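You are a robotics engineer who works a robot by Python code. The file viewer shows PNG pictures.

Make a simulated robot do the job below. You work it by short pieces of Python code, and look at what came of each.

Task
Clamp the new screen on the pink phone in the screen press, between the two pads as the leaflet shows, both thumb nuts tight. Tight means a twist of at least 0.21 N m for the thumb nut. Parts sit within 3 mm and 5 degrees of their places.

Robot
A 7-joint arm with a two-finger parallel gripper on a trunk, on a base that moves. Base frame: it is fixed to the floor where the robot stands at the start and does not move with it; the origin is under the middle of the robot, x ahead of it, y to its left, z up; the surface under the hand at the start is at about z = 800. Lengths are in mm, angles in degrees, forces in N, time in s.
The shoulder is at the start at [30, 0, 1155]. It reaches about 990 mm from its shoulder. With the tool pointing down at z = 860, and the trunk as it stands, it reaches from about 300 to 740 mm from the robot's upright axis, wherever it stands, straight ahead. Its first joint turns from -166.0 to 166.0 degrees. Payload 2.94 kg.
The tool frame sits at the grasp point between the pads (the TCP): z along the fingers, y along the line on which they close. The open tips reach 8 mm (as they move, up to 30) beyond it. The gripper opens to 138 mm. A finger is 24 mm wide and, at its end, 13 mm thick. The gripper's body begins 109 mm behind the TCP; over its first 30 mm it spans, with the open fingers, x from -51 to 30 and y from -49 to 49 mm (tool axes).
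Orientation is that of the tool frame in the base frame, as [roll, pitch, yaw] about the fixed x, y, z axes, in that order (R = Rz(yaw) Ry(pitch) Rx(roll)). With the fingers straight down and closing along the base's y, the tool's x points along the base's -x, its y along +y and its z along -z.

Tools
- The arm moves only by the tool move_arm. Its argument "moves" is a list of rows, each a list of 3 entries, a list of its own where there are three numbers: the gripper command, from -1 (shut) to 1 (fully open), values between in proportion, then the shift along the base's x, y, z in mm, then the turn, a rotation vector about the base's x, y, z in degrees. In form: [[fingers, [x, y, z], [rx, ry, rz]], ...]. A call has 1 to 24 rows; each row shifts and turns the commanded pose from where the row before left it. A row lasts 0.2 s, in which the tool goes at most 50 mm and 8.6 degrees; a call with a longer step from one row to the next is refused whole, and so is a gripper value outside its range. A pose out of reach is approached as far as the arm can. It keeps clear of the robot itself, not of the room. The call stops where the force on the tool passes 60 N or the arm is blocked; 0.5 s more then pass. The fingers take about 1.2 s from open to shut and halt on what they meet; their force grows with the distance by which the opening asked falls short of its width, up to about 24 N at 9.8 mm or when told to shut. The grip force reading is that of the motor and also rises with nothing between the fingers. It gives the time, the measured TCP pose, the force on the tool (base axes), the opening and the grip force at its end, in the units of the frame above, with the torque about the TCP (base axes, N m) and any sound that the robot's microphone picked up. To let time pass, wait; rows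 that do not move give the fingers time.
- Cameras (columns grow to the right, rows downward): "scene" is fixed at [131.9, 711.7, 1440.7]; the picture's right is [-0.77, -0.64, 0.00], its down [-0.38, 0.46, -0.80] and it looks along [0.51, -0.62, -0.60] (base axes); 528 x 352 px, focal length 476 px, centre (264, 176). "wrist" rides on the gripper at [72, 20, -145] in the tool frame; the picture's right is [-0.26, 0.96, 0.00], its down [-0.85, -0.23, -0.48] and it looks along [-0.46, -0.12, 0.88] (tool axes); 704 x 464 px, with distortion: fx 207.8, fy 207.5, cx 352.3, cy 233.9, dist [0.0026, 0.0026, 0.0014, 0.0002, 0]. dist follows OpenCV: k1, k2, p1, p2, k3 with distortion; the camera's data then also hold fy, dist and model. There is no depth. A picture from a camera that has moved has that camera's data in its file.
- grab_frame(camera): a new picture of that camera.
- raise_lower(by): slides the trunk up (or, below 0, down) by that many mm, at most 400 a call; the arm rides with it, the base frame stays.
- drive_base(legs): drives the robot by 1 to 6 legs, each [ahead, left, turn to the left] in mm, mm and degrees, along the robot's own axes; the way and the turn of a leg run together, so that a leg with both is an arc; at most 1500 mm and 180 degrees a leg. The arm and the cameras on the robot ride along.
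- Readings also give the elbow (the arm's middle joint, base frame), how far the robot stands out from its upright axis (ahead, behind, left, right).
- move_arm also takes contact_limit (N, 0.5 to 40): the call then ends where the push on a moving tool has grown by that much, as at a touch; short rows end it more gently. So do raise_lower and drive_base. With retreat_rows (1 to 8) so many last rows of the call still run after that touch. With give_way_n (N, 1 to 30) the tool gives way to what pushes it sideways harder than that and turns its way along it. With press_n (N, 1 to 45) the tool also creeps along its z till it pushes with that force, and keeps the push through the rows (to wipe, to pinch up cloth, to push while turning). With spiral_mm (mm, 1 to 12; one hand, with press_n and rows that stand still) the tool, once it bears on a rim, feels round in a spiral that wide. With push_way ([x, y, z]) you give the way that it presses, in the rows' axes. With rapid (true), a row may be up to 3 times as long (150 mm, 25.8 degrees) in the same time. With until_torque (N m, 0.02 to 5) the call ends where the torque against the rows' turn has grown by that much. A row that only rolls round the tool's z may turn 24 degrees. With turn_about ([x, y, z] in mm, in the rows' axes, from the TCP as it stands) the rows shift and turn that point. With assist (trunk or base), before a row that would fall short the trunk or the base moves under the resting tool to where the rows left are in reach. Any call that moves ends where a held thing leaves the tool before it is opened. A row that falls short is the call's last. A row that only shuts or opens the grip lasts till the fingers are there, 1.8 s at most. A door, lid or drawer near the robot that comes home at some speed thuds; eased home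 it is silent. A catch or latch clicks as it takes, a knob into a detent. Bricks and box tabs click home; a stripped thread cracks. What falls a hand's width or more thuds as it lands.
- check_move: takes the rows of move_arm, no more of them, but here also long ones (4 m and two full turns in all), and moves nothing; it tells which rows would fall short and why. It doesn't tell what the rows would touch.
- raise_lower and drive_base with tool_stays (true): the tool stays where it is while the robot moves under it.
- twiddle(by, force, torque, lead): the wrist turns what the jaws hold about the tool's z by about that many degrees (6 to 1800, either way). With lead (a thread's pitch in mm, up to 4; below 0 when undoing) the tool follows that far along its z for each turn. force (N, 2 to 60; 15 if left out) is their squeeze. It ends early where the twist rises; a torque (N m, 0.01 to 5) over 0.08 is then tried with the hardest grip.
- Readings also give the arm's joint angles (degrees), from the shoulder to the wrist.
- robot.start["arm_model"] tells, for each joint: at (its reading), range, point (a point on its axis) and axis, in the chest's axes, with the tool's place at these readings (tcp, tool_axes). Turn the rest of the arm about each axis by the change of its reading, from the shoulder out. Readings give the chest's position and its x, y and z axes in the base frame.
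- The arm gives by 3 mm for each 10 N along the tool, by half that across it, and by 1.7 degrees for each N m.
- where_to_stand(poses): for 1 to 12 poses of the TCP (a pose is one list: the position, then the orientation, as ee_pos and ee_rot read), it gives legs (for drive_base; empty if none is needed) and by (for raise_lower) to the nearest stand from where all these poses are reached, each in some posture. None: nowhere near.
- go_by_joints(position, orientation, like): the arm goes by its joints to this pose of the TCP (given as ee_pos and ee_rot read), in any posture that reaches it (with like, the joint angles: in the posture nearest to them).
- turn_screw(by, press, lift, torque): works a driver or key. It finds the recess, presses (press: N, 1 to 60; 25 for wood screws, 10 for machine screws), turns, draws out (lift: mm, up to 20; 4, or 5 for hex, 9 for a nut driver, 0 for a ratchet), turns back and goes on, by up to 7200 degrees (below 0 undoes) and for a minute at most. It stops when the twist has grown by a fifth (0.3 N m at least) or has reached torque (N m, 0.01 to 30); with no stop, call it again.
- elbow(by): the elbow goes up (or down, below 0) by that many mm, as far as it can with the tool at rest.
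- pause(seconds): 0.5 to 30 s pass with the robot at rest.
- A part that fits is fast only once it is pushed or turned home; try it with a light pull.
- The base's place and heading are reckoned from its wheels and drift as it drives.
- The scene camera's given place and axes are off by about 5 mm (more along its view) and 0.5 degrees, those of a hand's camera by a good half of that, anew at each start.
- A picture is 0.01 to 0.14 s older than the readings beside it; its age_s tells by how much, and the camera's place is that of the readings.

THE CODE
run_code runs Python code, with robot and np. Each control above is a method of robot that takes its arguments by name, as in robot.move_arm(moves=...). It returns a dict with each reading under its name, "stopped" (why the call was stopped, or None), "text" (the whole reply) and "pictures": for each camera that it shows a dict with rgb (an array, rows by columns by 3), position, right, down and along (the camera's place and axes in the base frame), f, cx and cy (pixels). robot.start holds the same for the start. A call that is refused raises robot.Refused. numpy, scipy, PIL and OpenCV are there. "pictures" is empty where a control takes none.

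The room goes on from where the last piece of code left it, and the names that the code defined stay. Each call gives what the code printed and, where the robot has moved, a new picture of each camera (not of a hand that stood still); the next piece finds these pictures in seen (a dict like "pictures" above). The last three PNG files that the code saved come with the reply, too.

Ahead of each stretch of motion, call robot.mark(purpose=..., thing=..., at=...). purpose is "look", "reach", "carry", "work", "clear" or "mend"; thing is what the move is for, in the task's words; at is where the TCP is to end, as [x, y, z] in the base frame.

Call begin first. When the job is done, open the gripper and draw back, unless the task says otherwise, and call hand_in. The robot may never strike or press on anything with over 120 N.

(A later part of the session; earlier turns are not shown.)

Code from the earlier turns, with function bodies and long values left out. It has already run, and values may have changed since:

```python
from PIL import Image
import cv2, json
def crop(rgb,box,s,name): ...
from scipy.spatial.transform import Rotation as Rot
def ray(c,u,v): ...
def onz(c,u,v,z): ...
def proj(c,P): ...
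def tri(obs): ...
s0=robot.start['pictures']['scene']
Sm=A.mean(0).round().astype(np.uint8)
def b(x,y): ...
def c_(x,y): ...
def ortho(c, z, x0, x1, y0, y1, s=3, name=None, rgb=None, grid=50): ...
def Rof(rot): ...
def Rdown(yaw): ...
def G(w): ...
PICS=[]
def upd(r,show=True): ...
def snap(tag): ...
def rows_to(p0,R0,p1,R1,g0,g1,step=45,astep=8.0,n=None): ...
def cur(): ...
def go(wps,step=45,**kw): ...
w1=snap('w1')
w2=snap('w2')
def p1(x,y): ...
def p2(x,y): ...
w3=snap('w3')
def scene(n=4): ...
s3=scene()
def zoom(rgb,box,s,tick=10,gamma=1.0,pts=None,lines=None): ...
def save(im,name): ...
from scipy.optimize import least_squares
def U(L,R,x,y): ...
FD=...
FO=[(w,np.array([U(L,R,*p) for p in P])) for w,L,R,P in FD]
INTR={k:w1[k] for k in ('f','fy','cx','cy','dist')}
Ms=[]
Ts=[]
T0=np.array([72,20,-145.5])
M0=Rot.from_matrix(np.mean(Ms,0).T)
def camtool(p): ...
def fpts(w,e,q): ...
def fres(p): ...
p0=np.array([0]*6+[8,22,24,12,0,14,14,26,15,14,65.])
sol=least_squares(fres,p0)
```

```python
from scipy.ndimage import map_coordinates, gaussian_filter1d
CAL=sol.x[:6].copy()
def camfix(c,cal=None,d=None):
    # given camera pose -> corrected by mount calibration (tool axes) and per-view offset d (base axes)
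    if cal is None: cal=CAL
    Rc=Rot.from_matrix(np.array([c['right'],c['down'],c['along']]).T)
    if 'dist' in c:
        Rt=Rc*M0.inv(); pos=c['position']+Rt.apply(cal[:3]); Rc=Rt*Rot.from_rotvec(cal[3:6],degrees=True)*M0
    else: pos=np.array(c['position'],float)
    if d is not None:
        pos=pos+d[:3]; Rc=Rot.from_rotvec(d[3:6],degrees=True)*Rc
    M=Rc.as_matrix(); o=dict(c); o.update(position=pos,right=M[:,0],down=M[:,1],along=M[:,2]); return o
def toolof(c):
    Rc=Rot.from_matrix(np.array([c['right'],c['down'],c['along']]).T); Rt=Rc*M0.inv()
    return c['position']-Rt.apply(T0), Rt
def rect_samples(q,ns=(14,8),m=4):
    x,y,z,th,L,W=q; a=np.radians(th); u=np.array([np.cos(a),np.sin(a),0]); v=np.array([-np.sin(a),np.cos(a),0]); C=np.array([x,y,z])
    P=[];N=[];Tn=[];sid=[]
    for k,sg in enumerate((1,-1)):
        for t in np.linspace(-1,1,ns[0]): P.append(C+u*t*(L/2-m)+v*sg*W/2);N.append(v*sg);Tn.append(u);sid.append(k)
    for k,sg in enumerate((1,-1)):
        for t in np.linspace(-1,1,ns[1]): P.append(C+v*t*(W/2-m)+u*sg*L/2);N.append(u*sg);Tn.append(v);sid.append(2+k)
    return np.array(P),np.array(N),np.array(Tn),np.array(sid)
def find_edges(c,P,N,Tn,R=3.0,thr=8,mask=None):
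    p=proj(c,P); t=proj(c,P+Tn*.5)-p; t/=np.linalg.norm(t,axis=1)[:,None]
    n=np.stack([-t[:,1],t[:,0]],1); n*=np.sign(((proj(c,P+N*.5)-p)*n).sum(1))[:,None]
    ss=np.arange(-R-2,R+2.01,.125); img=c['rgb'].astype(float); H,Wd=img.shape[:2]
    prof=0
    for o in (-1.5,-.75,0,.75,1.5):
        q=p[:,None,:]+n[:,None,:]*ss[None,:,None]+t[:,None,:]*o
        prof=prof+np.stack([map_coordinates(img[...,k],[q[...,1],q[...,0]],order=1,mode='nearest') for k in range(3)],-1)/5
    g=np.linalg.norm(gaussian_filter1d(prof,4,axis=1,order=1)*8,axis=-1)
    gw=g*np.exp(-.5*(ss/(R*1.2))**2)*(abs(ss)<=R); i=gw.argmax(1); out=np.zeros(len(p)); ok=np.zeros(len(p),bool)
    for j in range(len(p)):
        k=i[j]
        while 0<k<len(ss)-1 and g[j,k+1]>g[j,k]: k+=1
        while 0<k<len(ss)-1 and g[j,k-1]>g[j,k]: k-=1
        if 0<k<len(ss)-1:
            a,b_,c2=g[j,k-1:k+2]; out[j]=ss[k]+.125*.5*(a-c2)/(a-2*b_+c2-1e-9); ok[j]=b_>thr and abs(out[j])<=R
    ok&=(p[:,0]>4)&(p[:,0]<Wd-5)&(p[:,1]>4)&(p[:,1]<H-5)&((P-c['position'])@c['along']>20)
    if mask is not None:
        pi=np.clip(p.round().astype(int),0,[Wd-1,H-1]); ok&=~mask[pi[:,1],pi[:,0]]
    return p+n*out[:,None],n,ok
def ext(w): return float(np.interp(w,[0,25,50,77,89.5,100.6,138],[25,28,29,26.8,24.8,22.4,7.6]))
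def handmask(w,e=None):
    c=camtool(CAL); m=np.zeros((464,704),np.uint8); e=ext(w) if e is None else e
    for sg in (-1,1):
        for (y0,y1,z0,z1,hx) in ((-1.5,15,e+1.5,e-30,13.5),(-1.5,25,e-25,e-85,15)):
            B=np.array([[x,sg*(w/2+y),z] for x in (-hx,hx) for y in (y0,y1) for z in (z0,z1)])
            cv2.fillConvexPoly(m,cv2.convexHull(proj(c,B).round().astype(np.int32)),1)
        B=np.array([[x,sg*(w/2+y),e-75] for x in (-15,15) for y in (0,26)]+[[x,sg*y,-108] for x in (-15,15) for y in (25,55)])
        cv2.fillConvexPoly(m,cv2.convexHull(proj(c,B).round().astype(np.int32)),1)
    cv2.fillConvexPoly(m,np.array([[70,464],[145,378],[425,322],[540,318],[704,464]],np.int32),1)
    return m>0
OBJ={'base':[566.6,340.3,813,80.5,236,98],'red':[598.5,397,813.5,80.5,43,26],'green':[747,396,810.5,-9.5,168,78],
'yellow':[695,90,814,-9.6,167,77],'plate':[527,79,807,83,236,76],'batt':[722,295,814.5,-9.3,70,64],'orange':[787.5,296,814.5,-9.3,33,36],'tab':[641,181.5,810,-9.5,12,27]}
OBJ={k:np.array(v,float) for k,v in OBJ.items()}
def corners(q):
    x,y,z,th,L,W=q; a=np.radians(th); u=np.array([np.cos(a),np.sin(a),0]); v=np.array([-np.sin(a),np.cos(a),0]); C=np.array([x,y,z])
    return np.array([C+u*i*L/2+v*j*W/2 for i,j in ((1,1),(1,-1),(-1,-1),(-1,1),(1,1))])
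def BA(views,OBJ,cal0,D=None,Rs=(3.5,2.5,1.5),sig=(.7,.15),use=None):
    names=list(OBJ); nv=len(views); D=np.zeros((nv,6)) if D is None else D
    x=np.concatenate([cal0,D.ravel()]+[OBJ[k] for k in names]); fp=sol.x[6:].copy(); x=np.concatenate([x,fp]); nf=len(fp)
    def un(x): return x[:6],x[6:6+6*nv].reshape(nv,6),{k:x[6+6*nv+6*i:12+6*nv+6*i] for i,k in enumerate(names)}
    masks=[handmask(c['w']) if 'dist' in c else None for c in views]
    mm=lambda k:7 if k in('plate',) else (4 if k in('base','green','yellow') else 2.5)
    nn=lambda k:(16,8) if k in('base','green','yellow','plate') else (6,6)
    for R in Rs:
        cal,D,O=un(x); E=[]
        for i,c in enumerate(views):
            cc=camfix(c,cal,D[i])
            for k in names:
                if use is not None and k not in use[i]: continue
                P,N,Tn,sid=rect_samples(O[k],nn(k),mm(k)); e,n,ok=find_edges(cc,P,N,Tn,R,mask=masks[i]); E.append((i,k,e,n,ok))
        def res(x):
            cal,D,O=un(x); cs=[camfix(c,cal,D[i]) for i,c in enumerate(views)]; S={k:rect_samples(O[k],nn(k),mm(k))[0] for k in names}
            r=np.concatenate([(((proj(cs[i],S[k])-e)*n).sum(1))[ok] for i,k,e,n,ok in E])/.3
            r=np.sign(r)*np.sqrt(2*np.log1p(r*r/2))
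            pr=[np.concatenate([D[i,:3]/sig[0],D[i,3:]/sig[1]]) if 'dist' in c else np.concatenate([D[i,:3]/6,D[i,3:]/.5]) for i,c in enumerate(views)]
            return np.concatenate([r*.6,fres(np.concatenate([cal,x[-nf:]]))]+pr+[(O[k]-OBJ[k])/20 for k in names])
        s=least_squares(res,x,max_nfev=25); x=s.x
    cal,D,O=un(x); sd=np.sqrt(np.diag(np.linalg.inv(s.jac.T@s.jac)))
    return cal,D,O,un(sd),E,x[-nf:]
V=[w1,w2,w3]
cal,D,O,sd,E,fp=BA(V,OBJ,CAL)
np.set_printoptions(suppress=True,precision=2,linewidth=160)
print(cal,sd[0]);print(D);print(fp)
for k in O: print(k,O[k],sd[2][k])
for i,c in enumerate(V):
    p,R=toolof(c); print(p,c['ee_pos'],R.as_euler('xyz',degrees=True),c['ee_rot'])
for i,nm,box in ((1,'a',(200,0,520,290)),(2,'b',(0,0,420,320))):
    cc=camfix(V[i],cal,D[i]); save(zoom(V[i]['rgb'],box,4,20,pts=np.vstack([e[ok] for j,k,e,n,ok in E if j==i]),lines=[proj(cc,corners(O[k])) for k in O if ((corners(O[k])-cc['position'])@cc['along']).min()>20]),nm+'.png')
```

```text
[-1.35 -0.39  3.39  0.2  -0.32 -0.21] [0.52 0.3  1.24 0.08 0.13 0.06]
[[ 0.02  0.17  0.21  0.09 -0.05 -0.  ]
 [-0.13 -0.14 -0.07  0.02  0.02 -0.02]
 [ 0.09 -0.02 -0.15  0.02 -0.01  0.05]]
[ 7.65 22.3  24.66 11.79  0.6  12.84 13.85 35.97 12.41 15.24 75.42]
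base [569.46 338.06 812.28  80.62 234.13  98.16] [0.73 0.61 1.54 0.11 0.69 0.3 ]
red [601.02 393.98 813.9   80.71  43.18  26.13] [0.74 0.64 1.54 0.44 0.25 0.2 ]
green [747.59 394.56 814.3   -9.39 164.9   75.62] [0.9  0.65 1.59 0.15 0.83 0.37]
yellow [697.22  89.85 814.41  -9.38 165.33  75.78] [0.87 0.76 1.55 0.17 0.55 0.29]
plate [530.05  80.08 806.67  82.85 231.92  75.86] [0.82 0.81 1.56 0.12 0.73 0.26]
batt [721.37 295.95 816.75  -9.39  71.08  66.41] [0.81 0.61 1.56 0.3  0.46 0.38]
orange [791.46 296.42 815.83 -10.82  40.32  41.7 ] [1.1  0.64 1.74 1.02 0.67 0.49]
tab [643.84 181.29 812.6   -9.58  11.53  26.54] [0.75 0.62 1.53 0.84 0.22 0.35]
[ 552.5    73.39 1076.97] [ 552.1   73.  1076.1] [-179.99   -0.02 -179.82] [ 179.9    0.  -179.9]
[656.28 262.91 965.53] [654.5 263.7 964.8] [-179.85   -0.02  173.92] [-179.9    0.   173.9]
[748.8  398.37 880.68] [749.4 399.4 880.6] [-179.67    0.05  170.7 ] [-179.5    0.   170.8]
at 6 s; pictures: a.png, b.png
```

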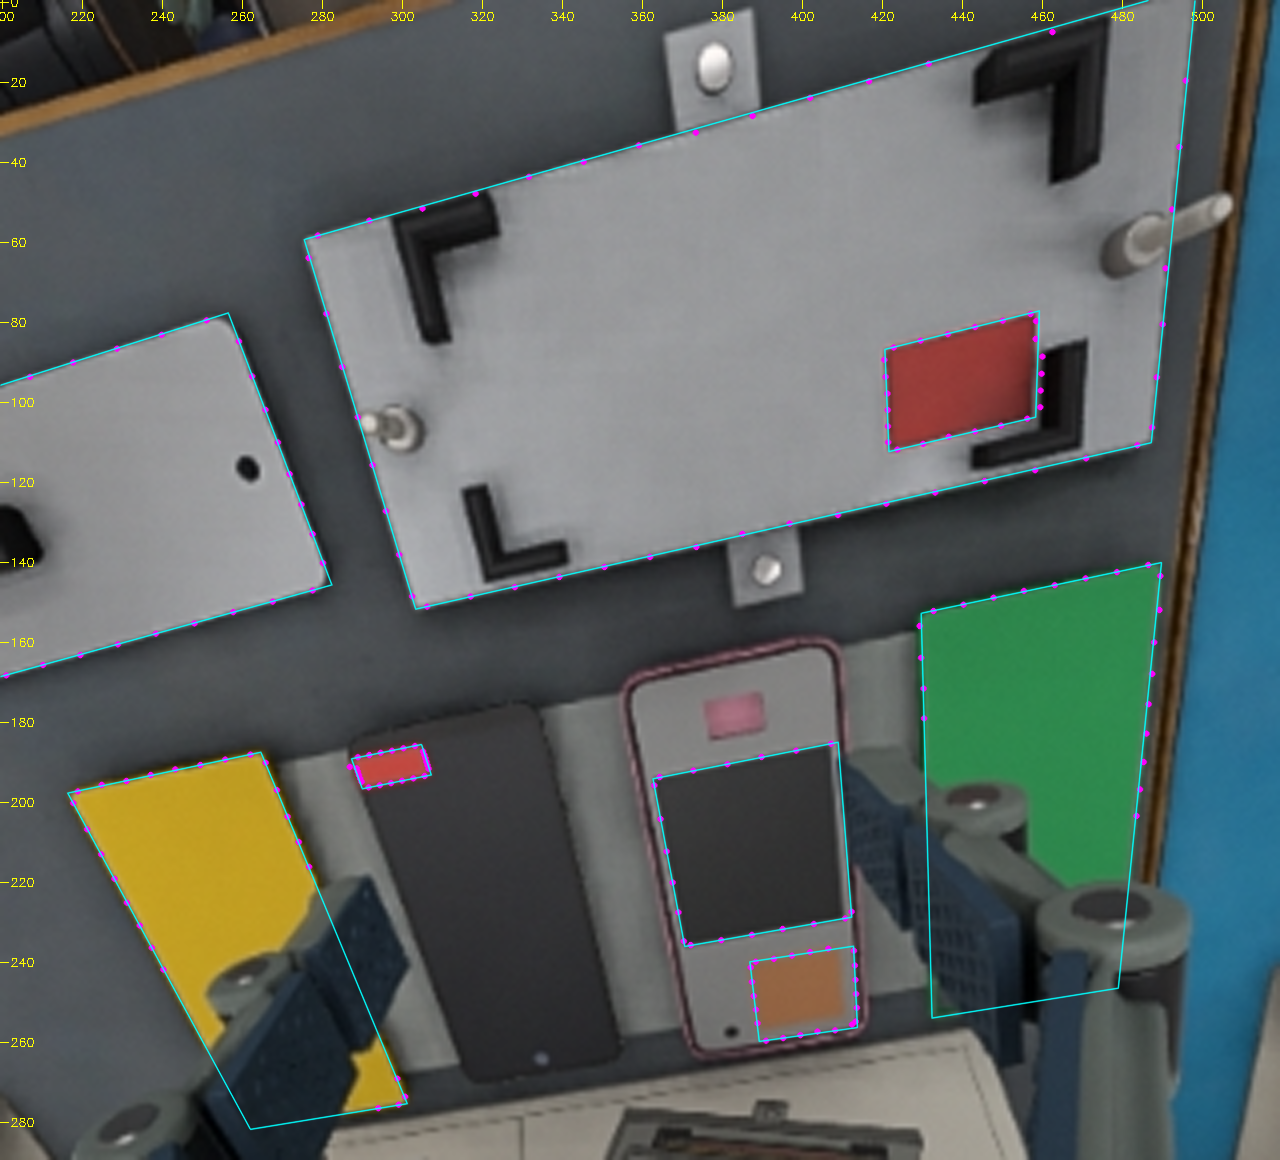

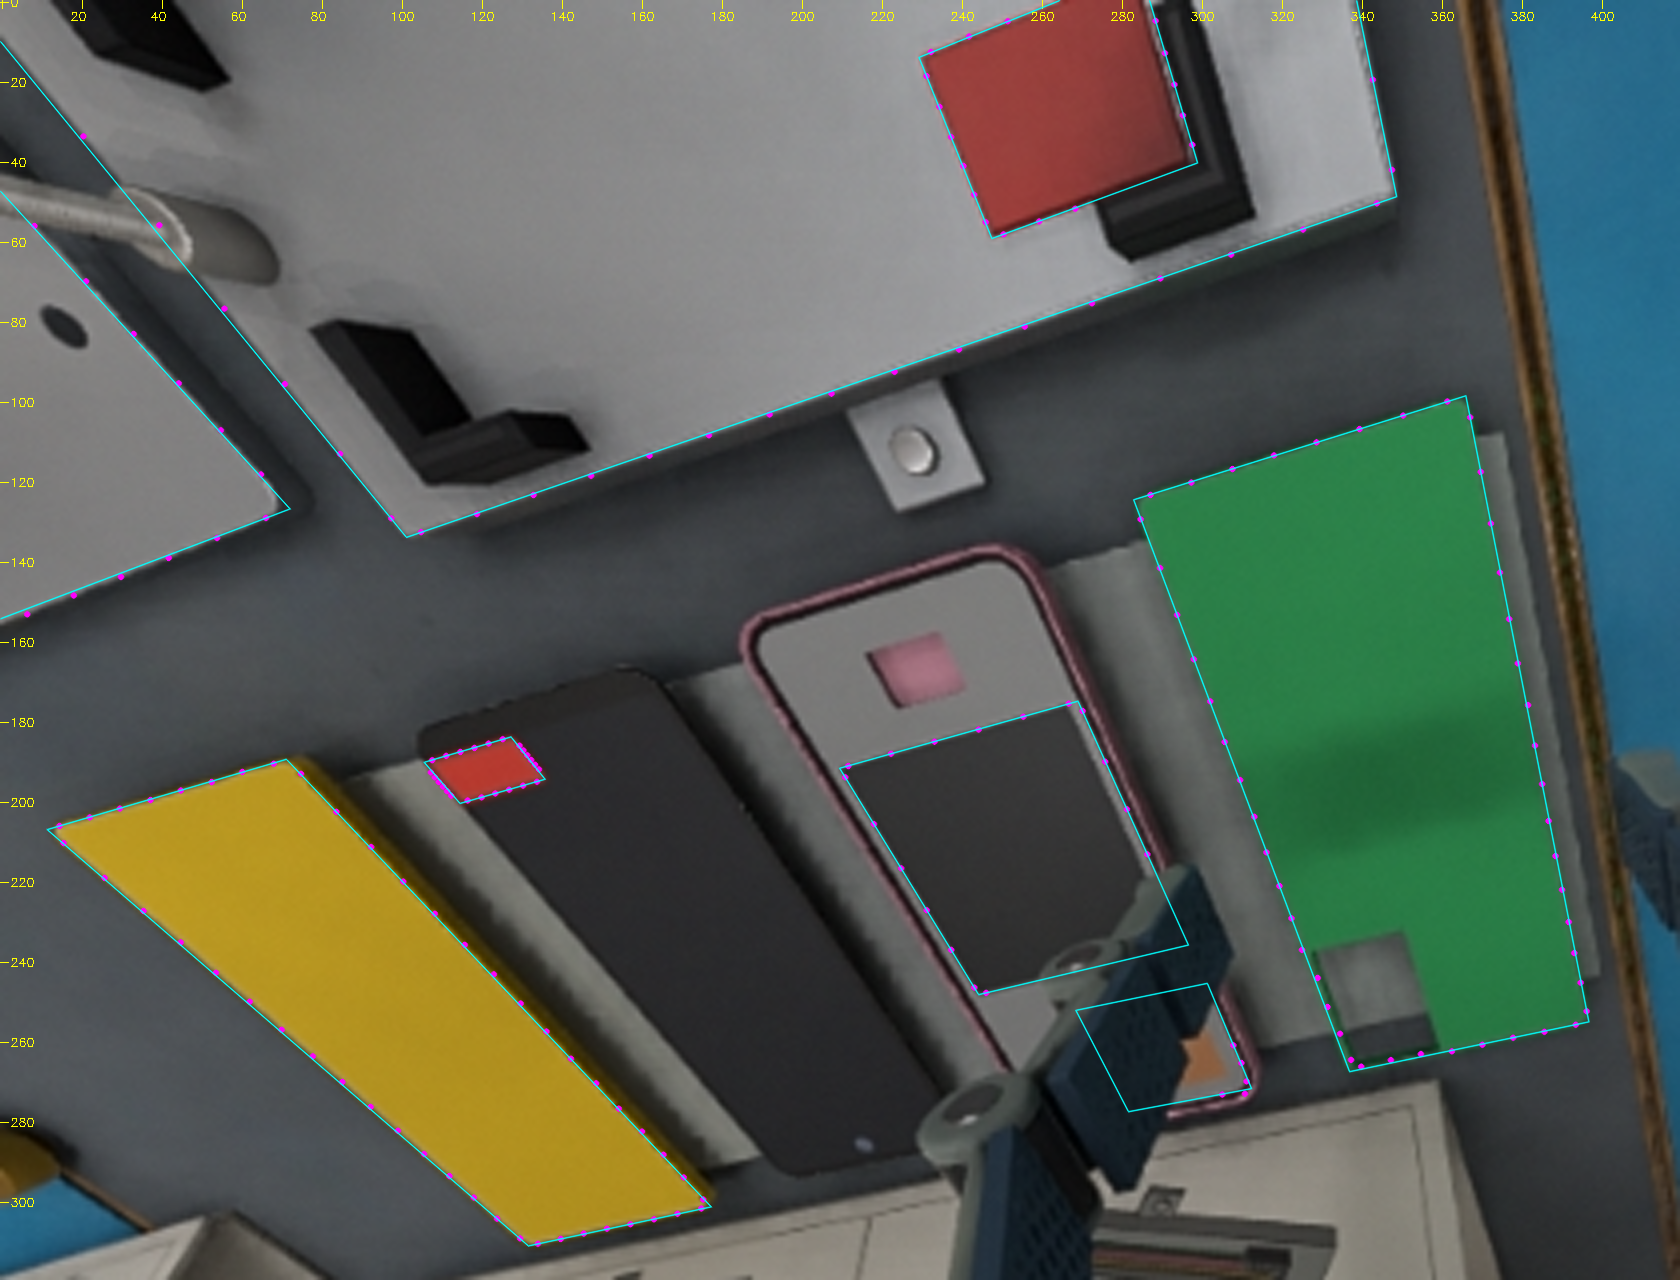

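```python
sA=dict(s0); sA['rgb']=Sm
O['orange']=np.array([789,295,816.5,-9.4,33,36.])
V=[w1,w2,w3,sA]
D0=np.vstack([D,np.zeros(6)])
OB=dict(O); OB.pop('orange')
cal,D,O,sd,E,fp=BA(V,OB,cal,D0,Rs=(4,3,2,1.5),sig=(.3,.08))
print(cal,sd[0]);print(D);print(fp)
for k in O: print(k,O[k],sd[2][k])
CAL=cal; DS=D[3]
C=[camfix(c,cal,D[i]) for i,c in enumerate(V)]
save(zoom(Sm,(70,195,200,295),12,10,gamma=.7,lines=[proj(C[3],corners(O[k])) for k in O]),'a.png')
save(zoom(Sm,(125,215,285,335),10,10,gamma=.6,lines=[proj(C[3],corners(O[k])) for k in O]),'b.png')
save(zoom(w3['rgb'],(0,0,170,150),9,10,gamma=.5),'c.png')
```

```text
[-1.38 -0.53  3.17  0.15 -0.28 -0.23] [0.47 0.21 1.2  0.06 0.09 0.04]
[[ 0.05  0.05  0.13  0.07 -0.05 -0.  ]
 [-0.08 -0.05 -0.05 -0.01  0.05 -0.02]
 [ 0.02  0.   -0.08  0.01 -0.01  0.03]
 [ 3.71 -3.28 -0.76 -0.05 -0.07 -0.2 ]]
[ 7.63 22.28 24.64 11.79  0.64 12.86 13.87 36.07 12.44 15.22 75.58]
base [569.18 338.06 812.39  80.64 234.28  98.29] [0.54 0.35 1.29 0.08 0.41 0.2 ]
red [600.72 393.96 813.98  80.81  43.1   26.18] [0.55 0.35 1.3  0.41 0.22 0.18]
green [747.52 394.61 814.27  -9.33 165.24  75.49] [0.63 0.36 1.33 0.12 0.57 0.25]
yellow [697.02  89.77 814.34  -9.32 165.32  75.88] [0.63 0.43 1.3  0.14 0.39 0.22]
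plate [529.89  80.03 806.86  82.87 231.99  75.92] [0.6  0.47 1.31 0.08 0.44 0.19]
batt [720.78 294.69 817.09  -9.48  70.78  69.16] [0.59 0.39 1.33 0.28 0.42 0.34]
tab [643.64 181.06 812.62  -9.62  11.57  26.96] [0.56 0.39 1.3  0.79 0.21 0.32]
at 6 s; pictures: a.png, b.png, c.png
```

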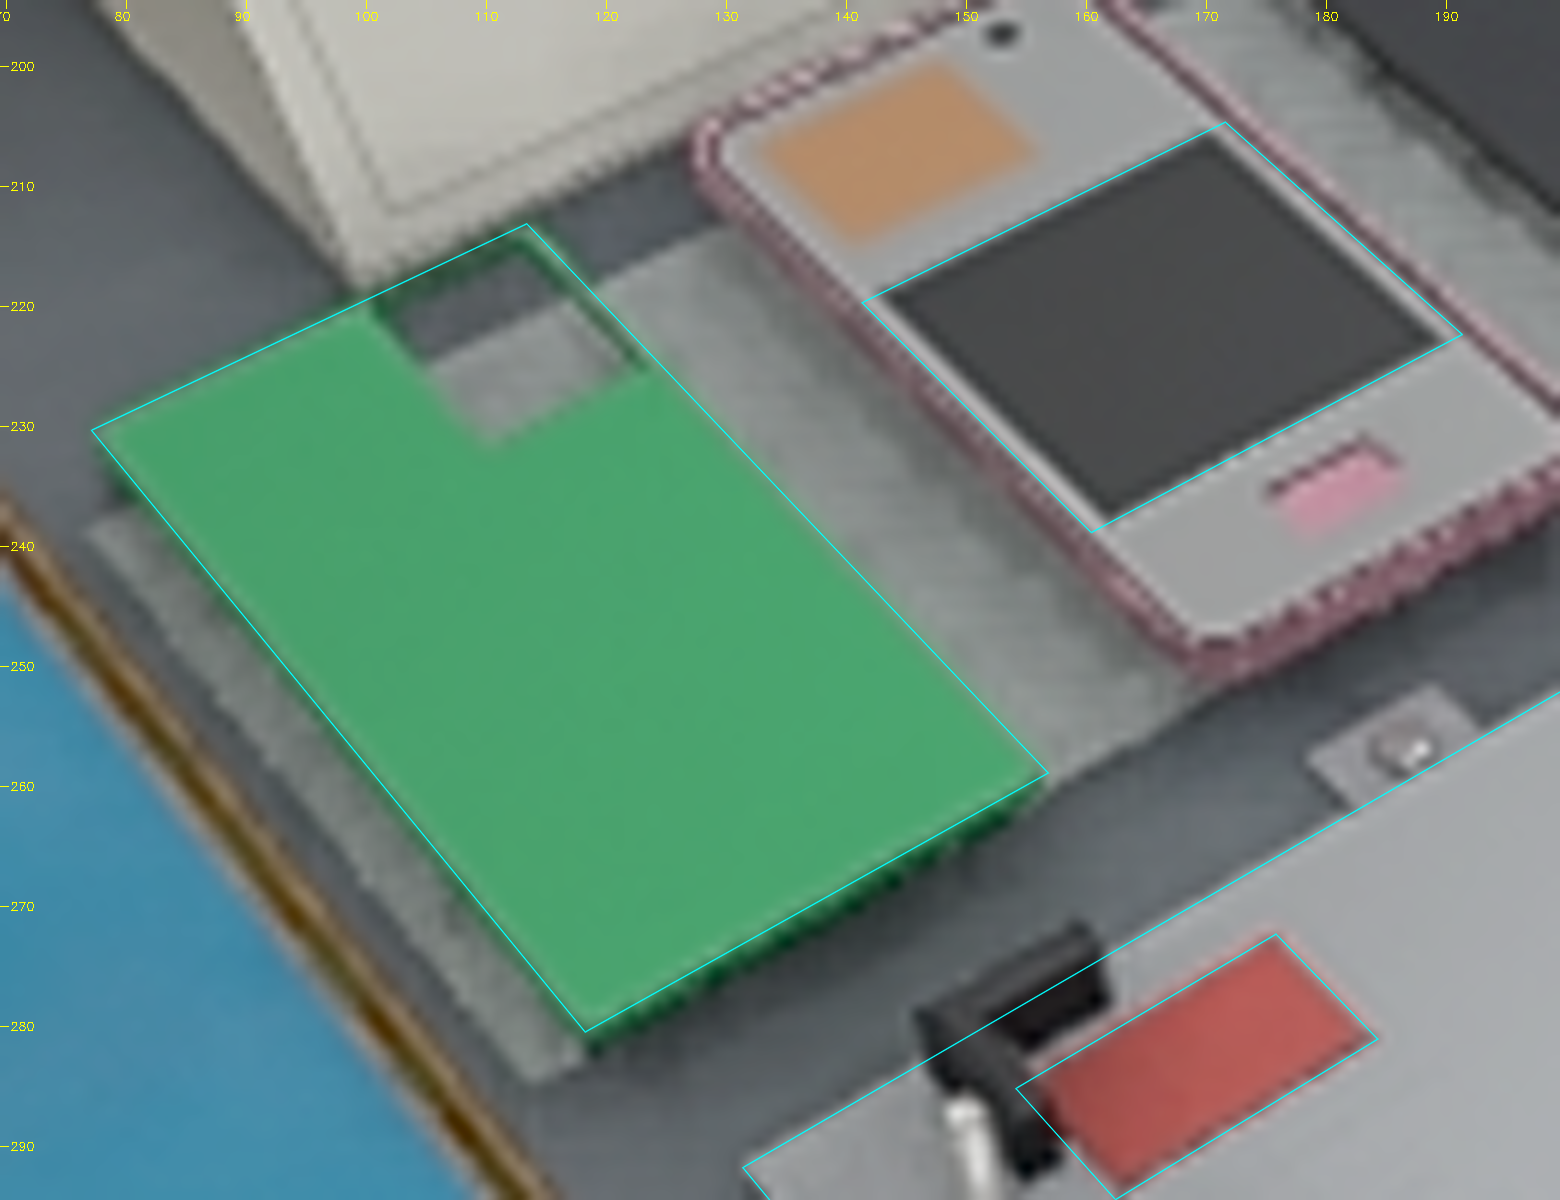

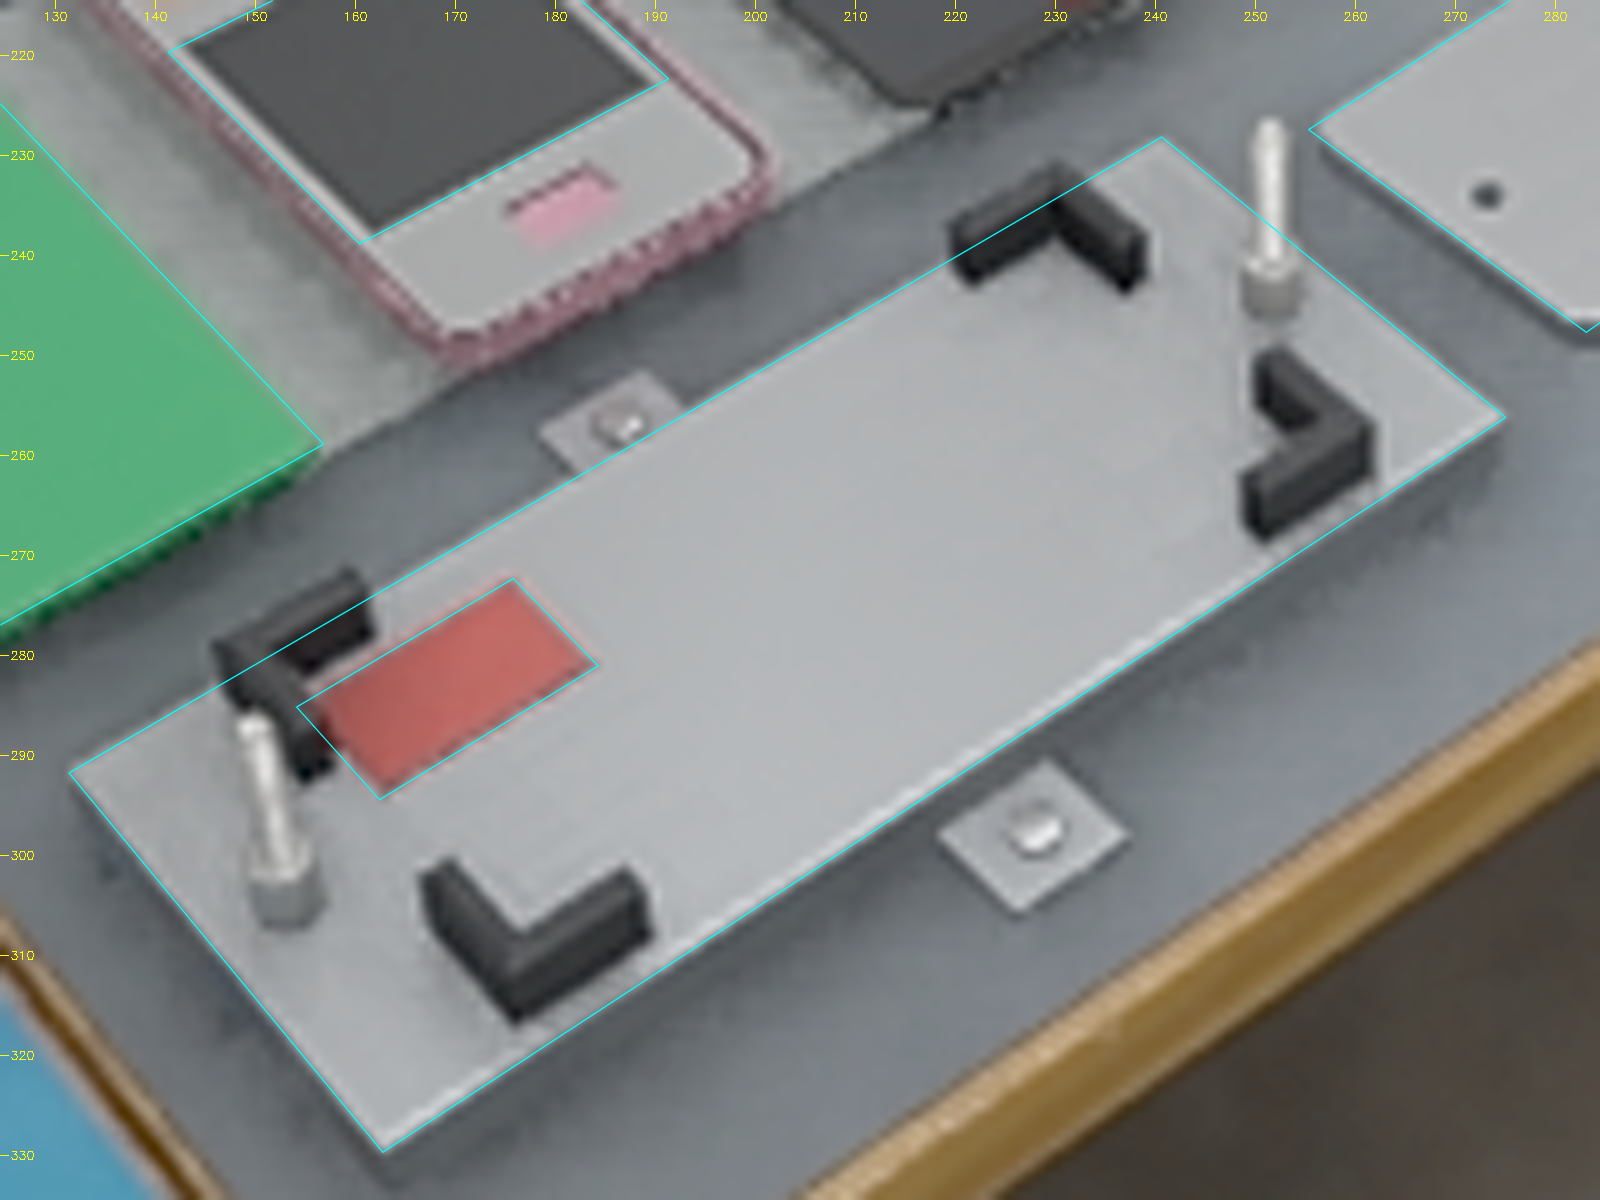

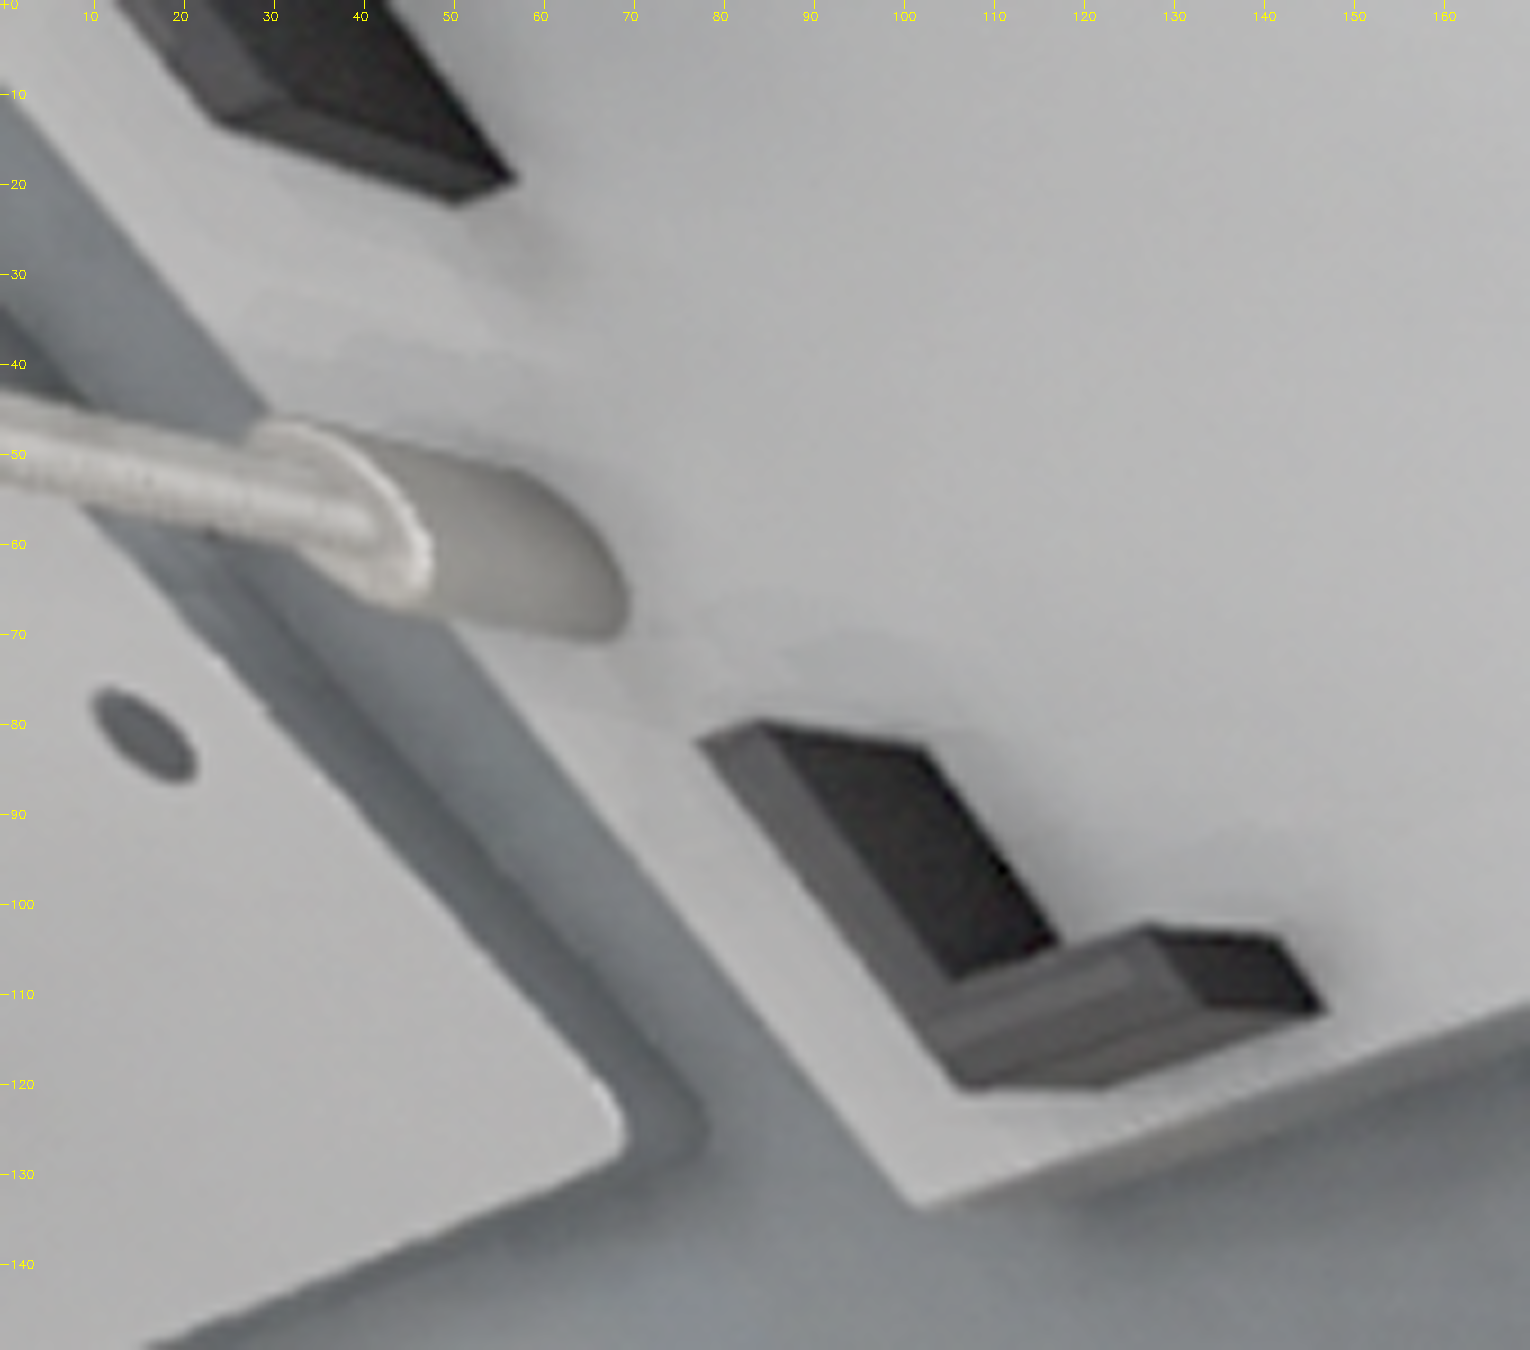

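```python
B=O['base'].copy()
def frame(q):
    a=np.radians(q[3]); return np.array(q[:3]),np.array([[np.cos(a),np.sin(a),0],[-np.sin(a),np.cos(a),0],[0,0,1]])
def inB(P,q=None):
    c,M=frame(B if q is None else q); return (np.array(P)-c)@M.T
def fromB(P,q=None):
    c,M=frame(B if q is None else q); return np.array(P,float)@M+c
z9=lambda x,y:(x/9-.5,y/9-.5)
for nm,p in dict(outer_end=(1328,1010),inner_end=(1279,935),short_in=(924,745),oth_in=(518,179),oth_out=(455,206),outer_corner=(1105,1090)).items():
    print(nm,inB(onz(C[2],*z9(*p),B[2])))
def height(c,pb,pt,zb):
    b=onz(c,*pb,zb); zs=np.arange(zb-30,zb+60,.05); d=np.linalg.norm(proj(c,np.c_[np.full(len(zs),b[0]),np.full(len(zs),b[1]),zs])-pt,axis=1); return zs[d.argmin()]-zb,d.min()
print('guide h',height(C[2],z9(1105,1090),z9(963,1091),B[2]))
print('collar h',height(C[2],z9(535,555),z9(340,515),B[2]))
print('plate thick',height(C[2],z9(630,1130),z9(710,1128),O['plate'][2]))
print('yellow thick',height(C[2],(131.5,245.3),(135.5,243.5),O['yellow'][2]))
print('foam',tri([(C[3],76.6,238.7),(C[2],399.5,243.5)]),tri([(C[3],114.1,284.9),(C[2],375.4,107.8)]))
def q1(x,y): return (C[0],250+x/4-.5,110+y/4-.5)
def q2(x,y): return (C[1],180+x/4-.5,y/4-.5)
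def qs(x,y): return (C[3],125+x/10-.5,215+y/10-.5)
for k,v in dict(studR=(q1(799,131),q2(448,424),qs(1271,128)),studL=(q1(1351,75),q2(1303,206),qs(252,722))).items():
    p,e=tri(v); print(k,p,e,inB(p))
save(zoom(w3['rgb'],(0,180,200,320),8,10,gamma=.7,lines=[proj(C[2],corners(O['yellow']-[0,0,d,0,0,0])) for d in (0,5)]),'a.png')
save(zoom(Sm,(195,145,295,230),14,10,gamma=.7,lines=[proj(C[3],corners(O['yellow']-[0,0,d,0,0,0])) for d in (0,5)]),'b.png')
```

```text
outer_end [-64.33 -44.82   0.  ]
inner_end [-64.34 -38.48   0.  ]
short_in [-84.46 -18.3    0.  ]
oth_in [-84.31  19.23   0.  ]
oth_out [-90.64  19.14   0.  ]
outer_corner [-90.39 -45.11   0.  ]
guide h (np.float64(13.19999999996071), np.float64(0.15220057450229596))
collar h (np.float64(12.149999999961665), np.float64(0.18990447731448926))
plate thick (np.float64(-6.8000000000211), np.float64(0.13983745125550437))
yellow thick (np.float64(-4.850000000022874), np.float64(0.38550540443063713))
foam (array([829.3, 426.5, 801.8]), [0.2, 0.2]) (array([681.4, 450.9, 801. ]), [0.7, 0.7])
studR [552.3 234.9 856.1] [0.6, 0.4, 0.4] [-104.53   -0.13   43.71]
studL [586.3 440.  857.2] [0.7, 0.2, 0.5] [103.37  -0.31  44.81]
at 6 s; pictures: a.png, b.png
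```

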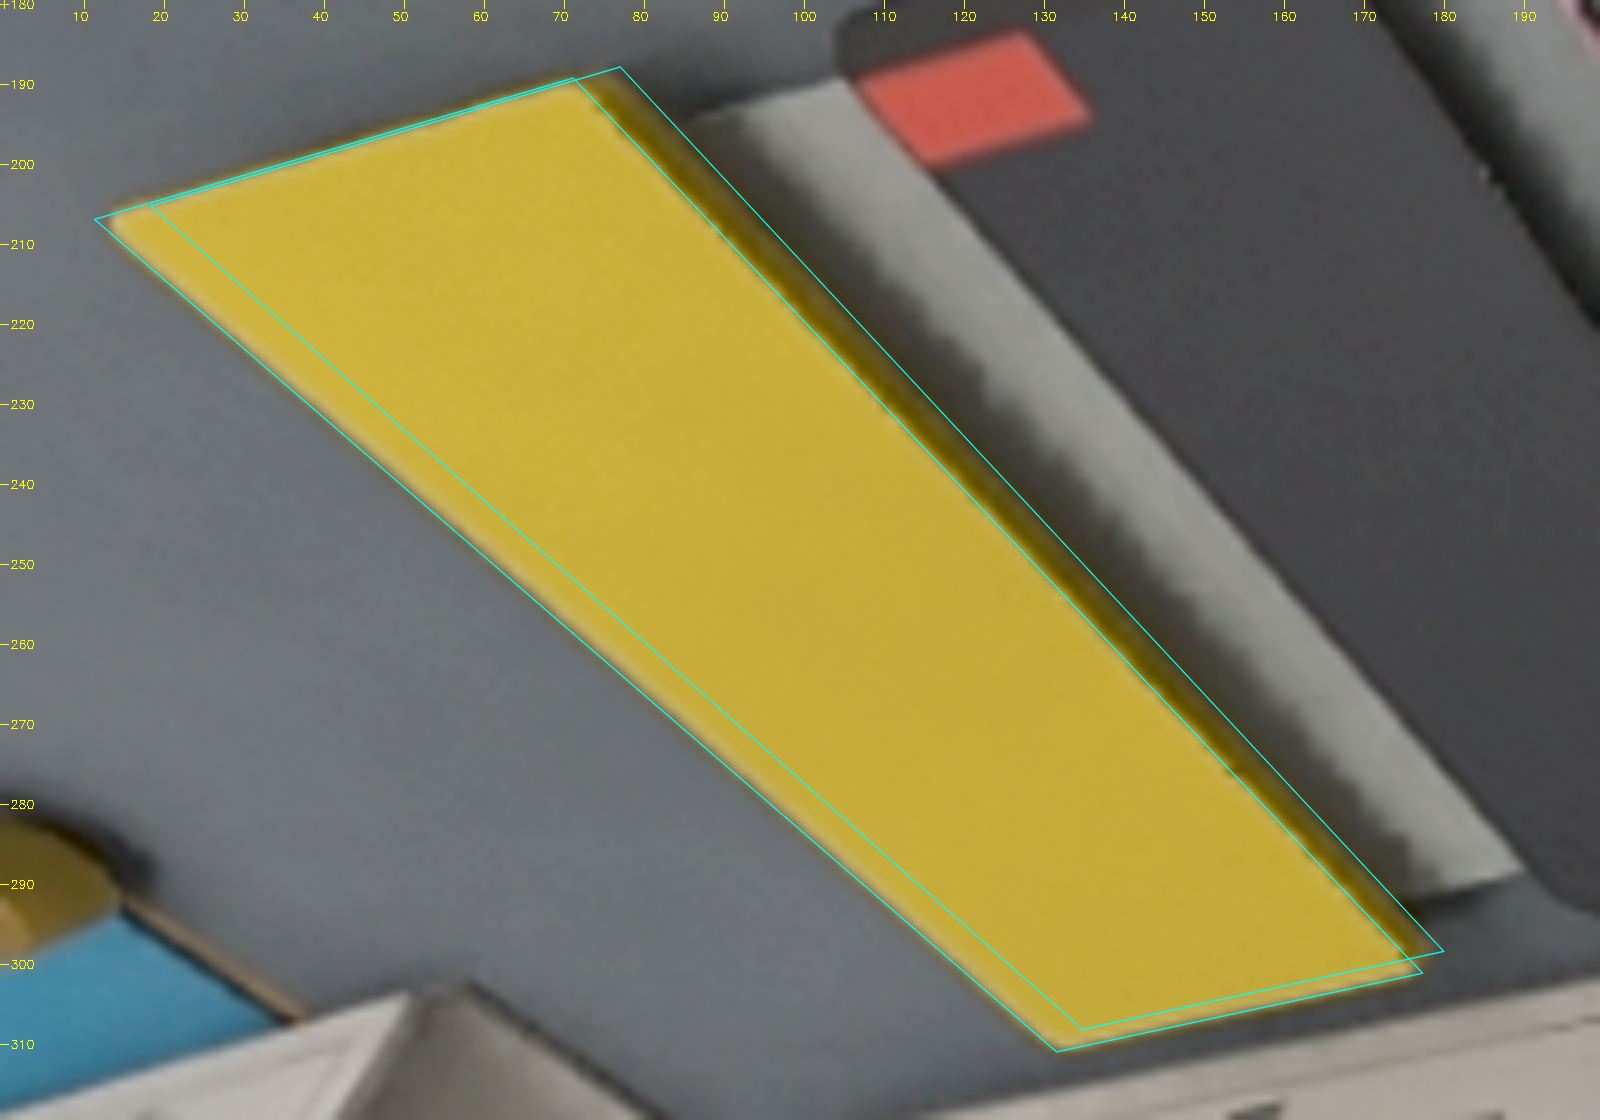

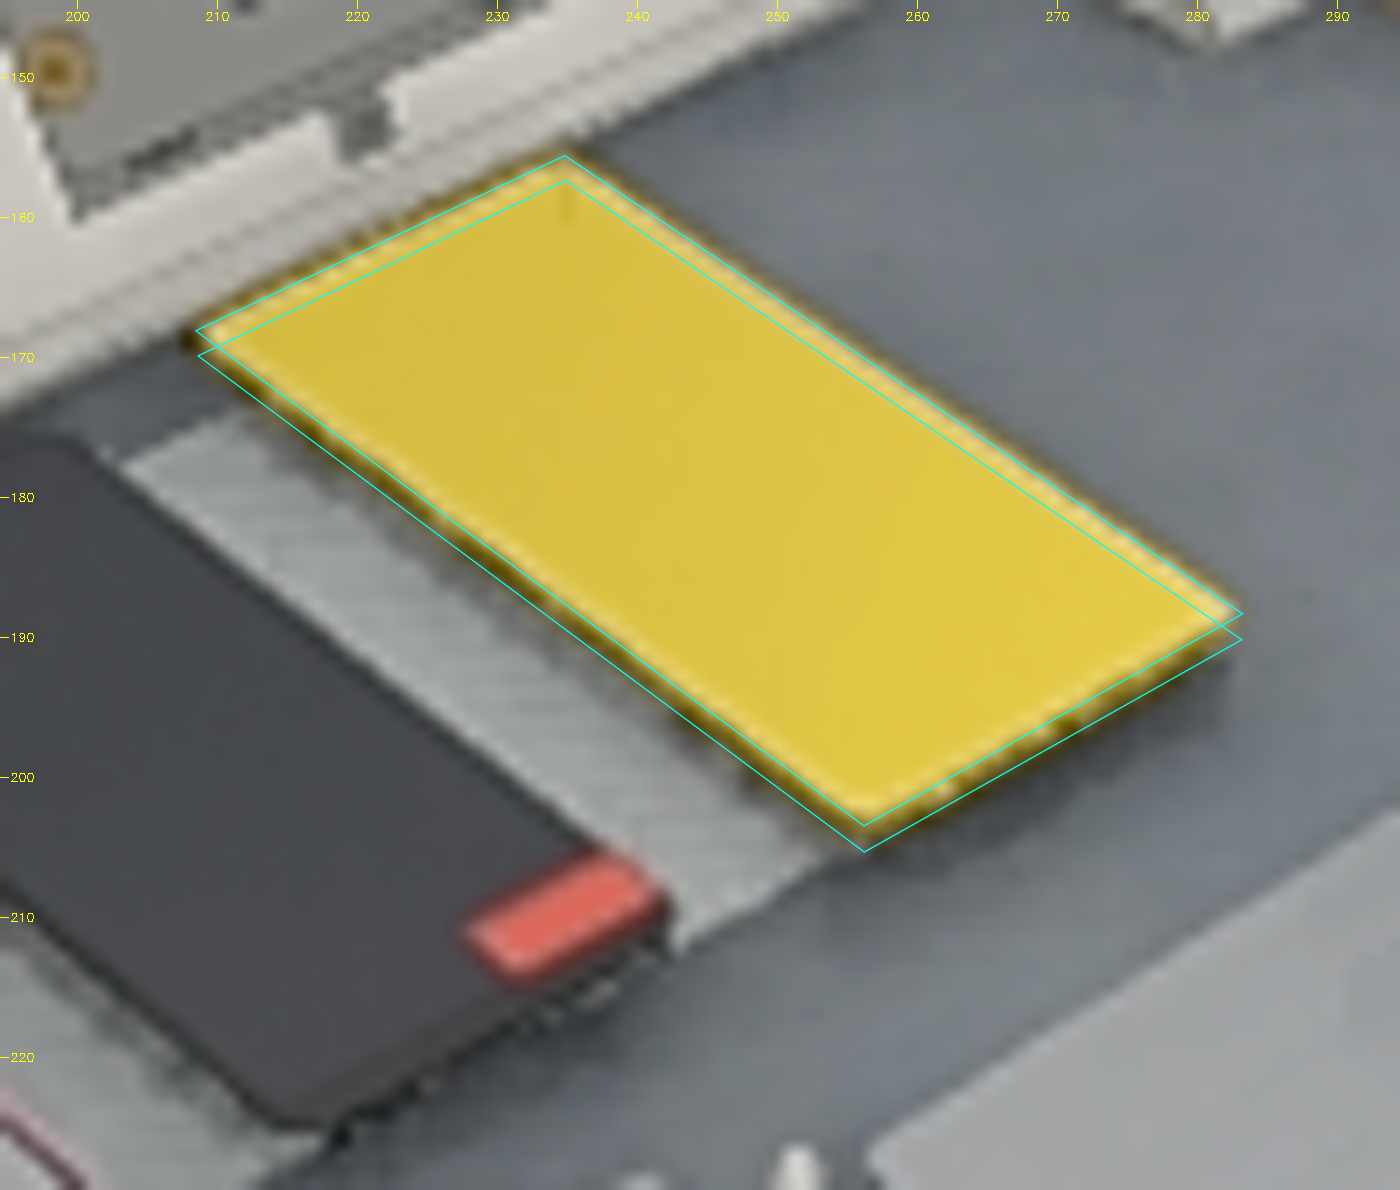

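```python
def cur():
    c=PICS[-1]; p,R=toolof(c); return np.array(p),R
def mv(wps,tag,step=45,**kw):
    r=go(wps,step,**kw); c=snap(tag); p,R=toolof(c); print(tag,'tool',p,R.as_euler('xyz',degrees=True)); 
    if r.get('stopped') or 'sound' in r['text'].lower() or 'heard' in r['text'].lower(): print(r['text'])
    return c
def intool(c,P):
    p,R=toolof(c); return R.inv().apply(np.array(P)-p)
def fitrect(cs,q0,free=(0,1,3),Rs=(4,2.5,1.5),ns=(16,8),m=5,sides=(0,1,2,3),thr=8,ret=False):
    q=np.array(q0,float); free=list(free); cc=[camfix(c,CAL,None if 'dist' in c else DS) for c in cs]
    ms=[handmask(c['w']) if 'dist' in c else None for c in cs]
    for R in Rs:
        P,N,Tn,sid=rect_samples(q,ns,m); E=[find_edges(c,P,N,Tn,R,thr,mk) for c,mk in zip(cc,ms)]
        E=[(e,n,ok&np.isin(sid,sides)) for e,n,ok in E]
        def res(x):
            q2=q.copy(); q2[free]=x; P=rect_samples(q2,ns,m)[0]
            return np.concatenate([((proj(c,P)-e)*n).sum(1)[ok] for c,(e,n,ok) in zip(cc,E)]+[(x-q[free])*.01])
        s=least_squares(res,q[free],loss='cauchy',f_scale=.4); q[free]=s.x
    info=(sum(ok.sum() for e,n,ok in E),round(float(np.median(abs(s.fun))),2))
    return (q,info,[e[ok] for e,n,ok in E]) if ret else (q,info)
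g=O['green']
w4=mv([([g[0],g[1],846],180+g[3],None,20),([g[0],g[1],836.4],None,None,6)],'w4')
print(fitrect([w4],g,free=(0,1,2,3)))
cc=camfix(w4)
save(zoom(w4['rgb'],(230,40,470,290),5,10,lines=[proj(cc,corners(g))]),'a.png')
s=scene(); save(zoom(s['rgb'],(60,190,180,295),10,10,gamma=.7),'b.png')
```

```text
{'time_s': 7.0, 'stopped': None, 'ee_pos': [747.9, 394.5, 836.0], 'ee_rot': [179.9, -0.2, 170.8], 'wrist_force': [-0.5, 0.1, -0.2], 'wrist_torque': [-0.02, 0.0, 0.0], 'grip_width': 89.5, 'grip_force': 0.1, 'joint angles': [-14.8, 58.9, 6.1, 72.3, -6.7, 49.3, 31.7]}
w4 tool [747.85 392.97 836.89] [-180.     -0.33  170.79]
(array([748.23, 394.09, 814.26,  -9.33, 165.24,  75.49]), (np.int64(48), 0.15))
at 7 s; pictures: scene, wrist, a.png, b.png
```

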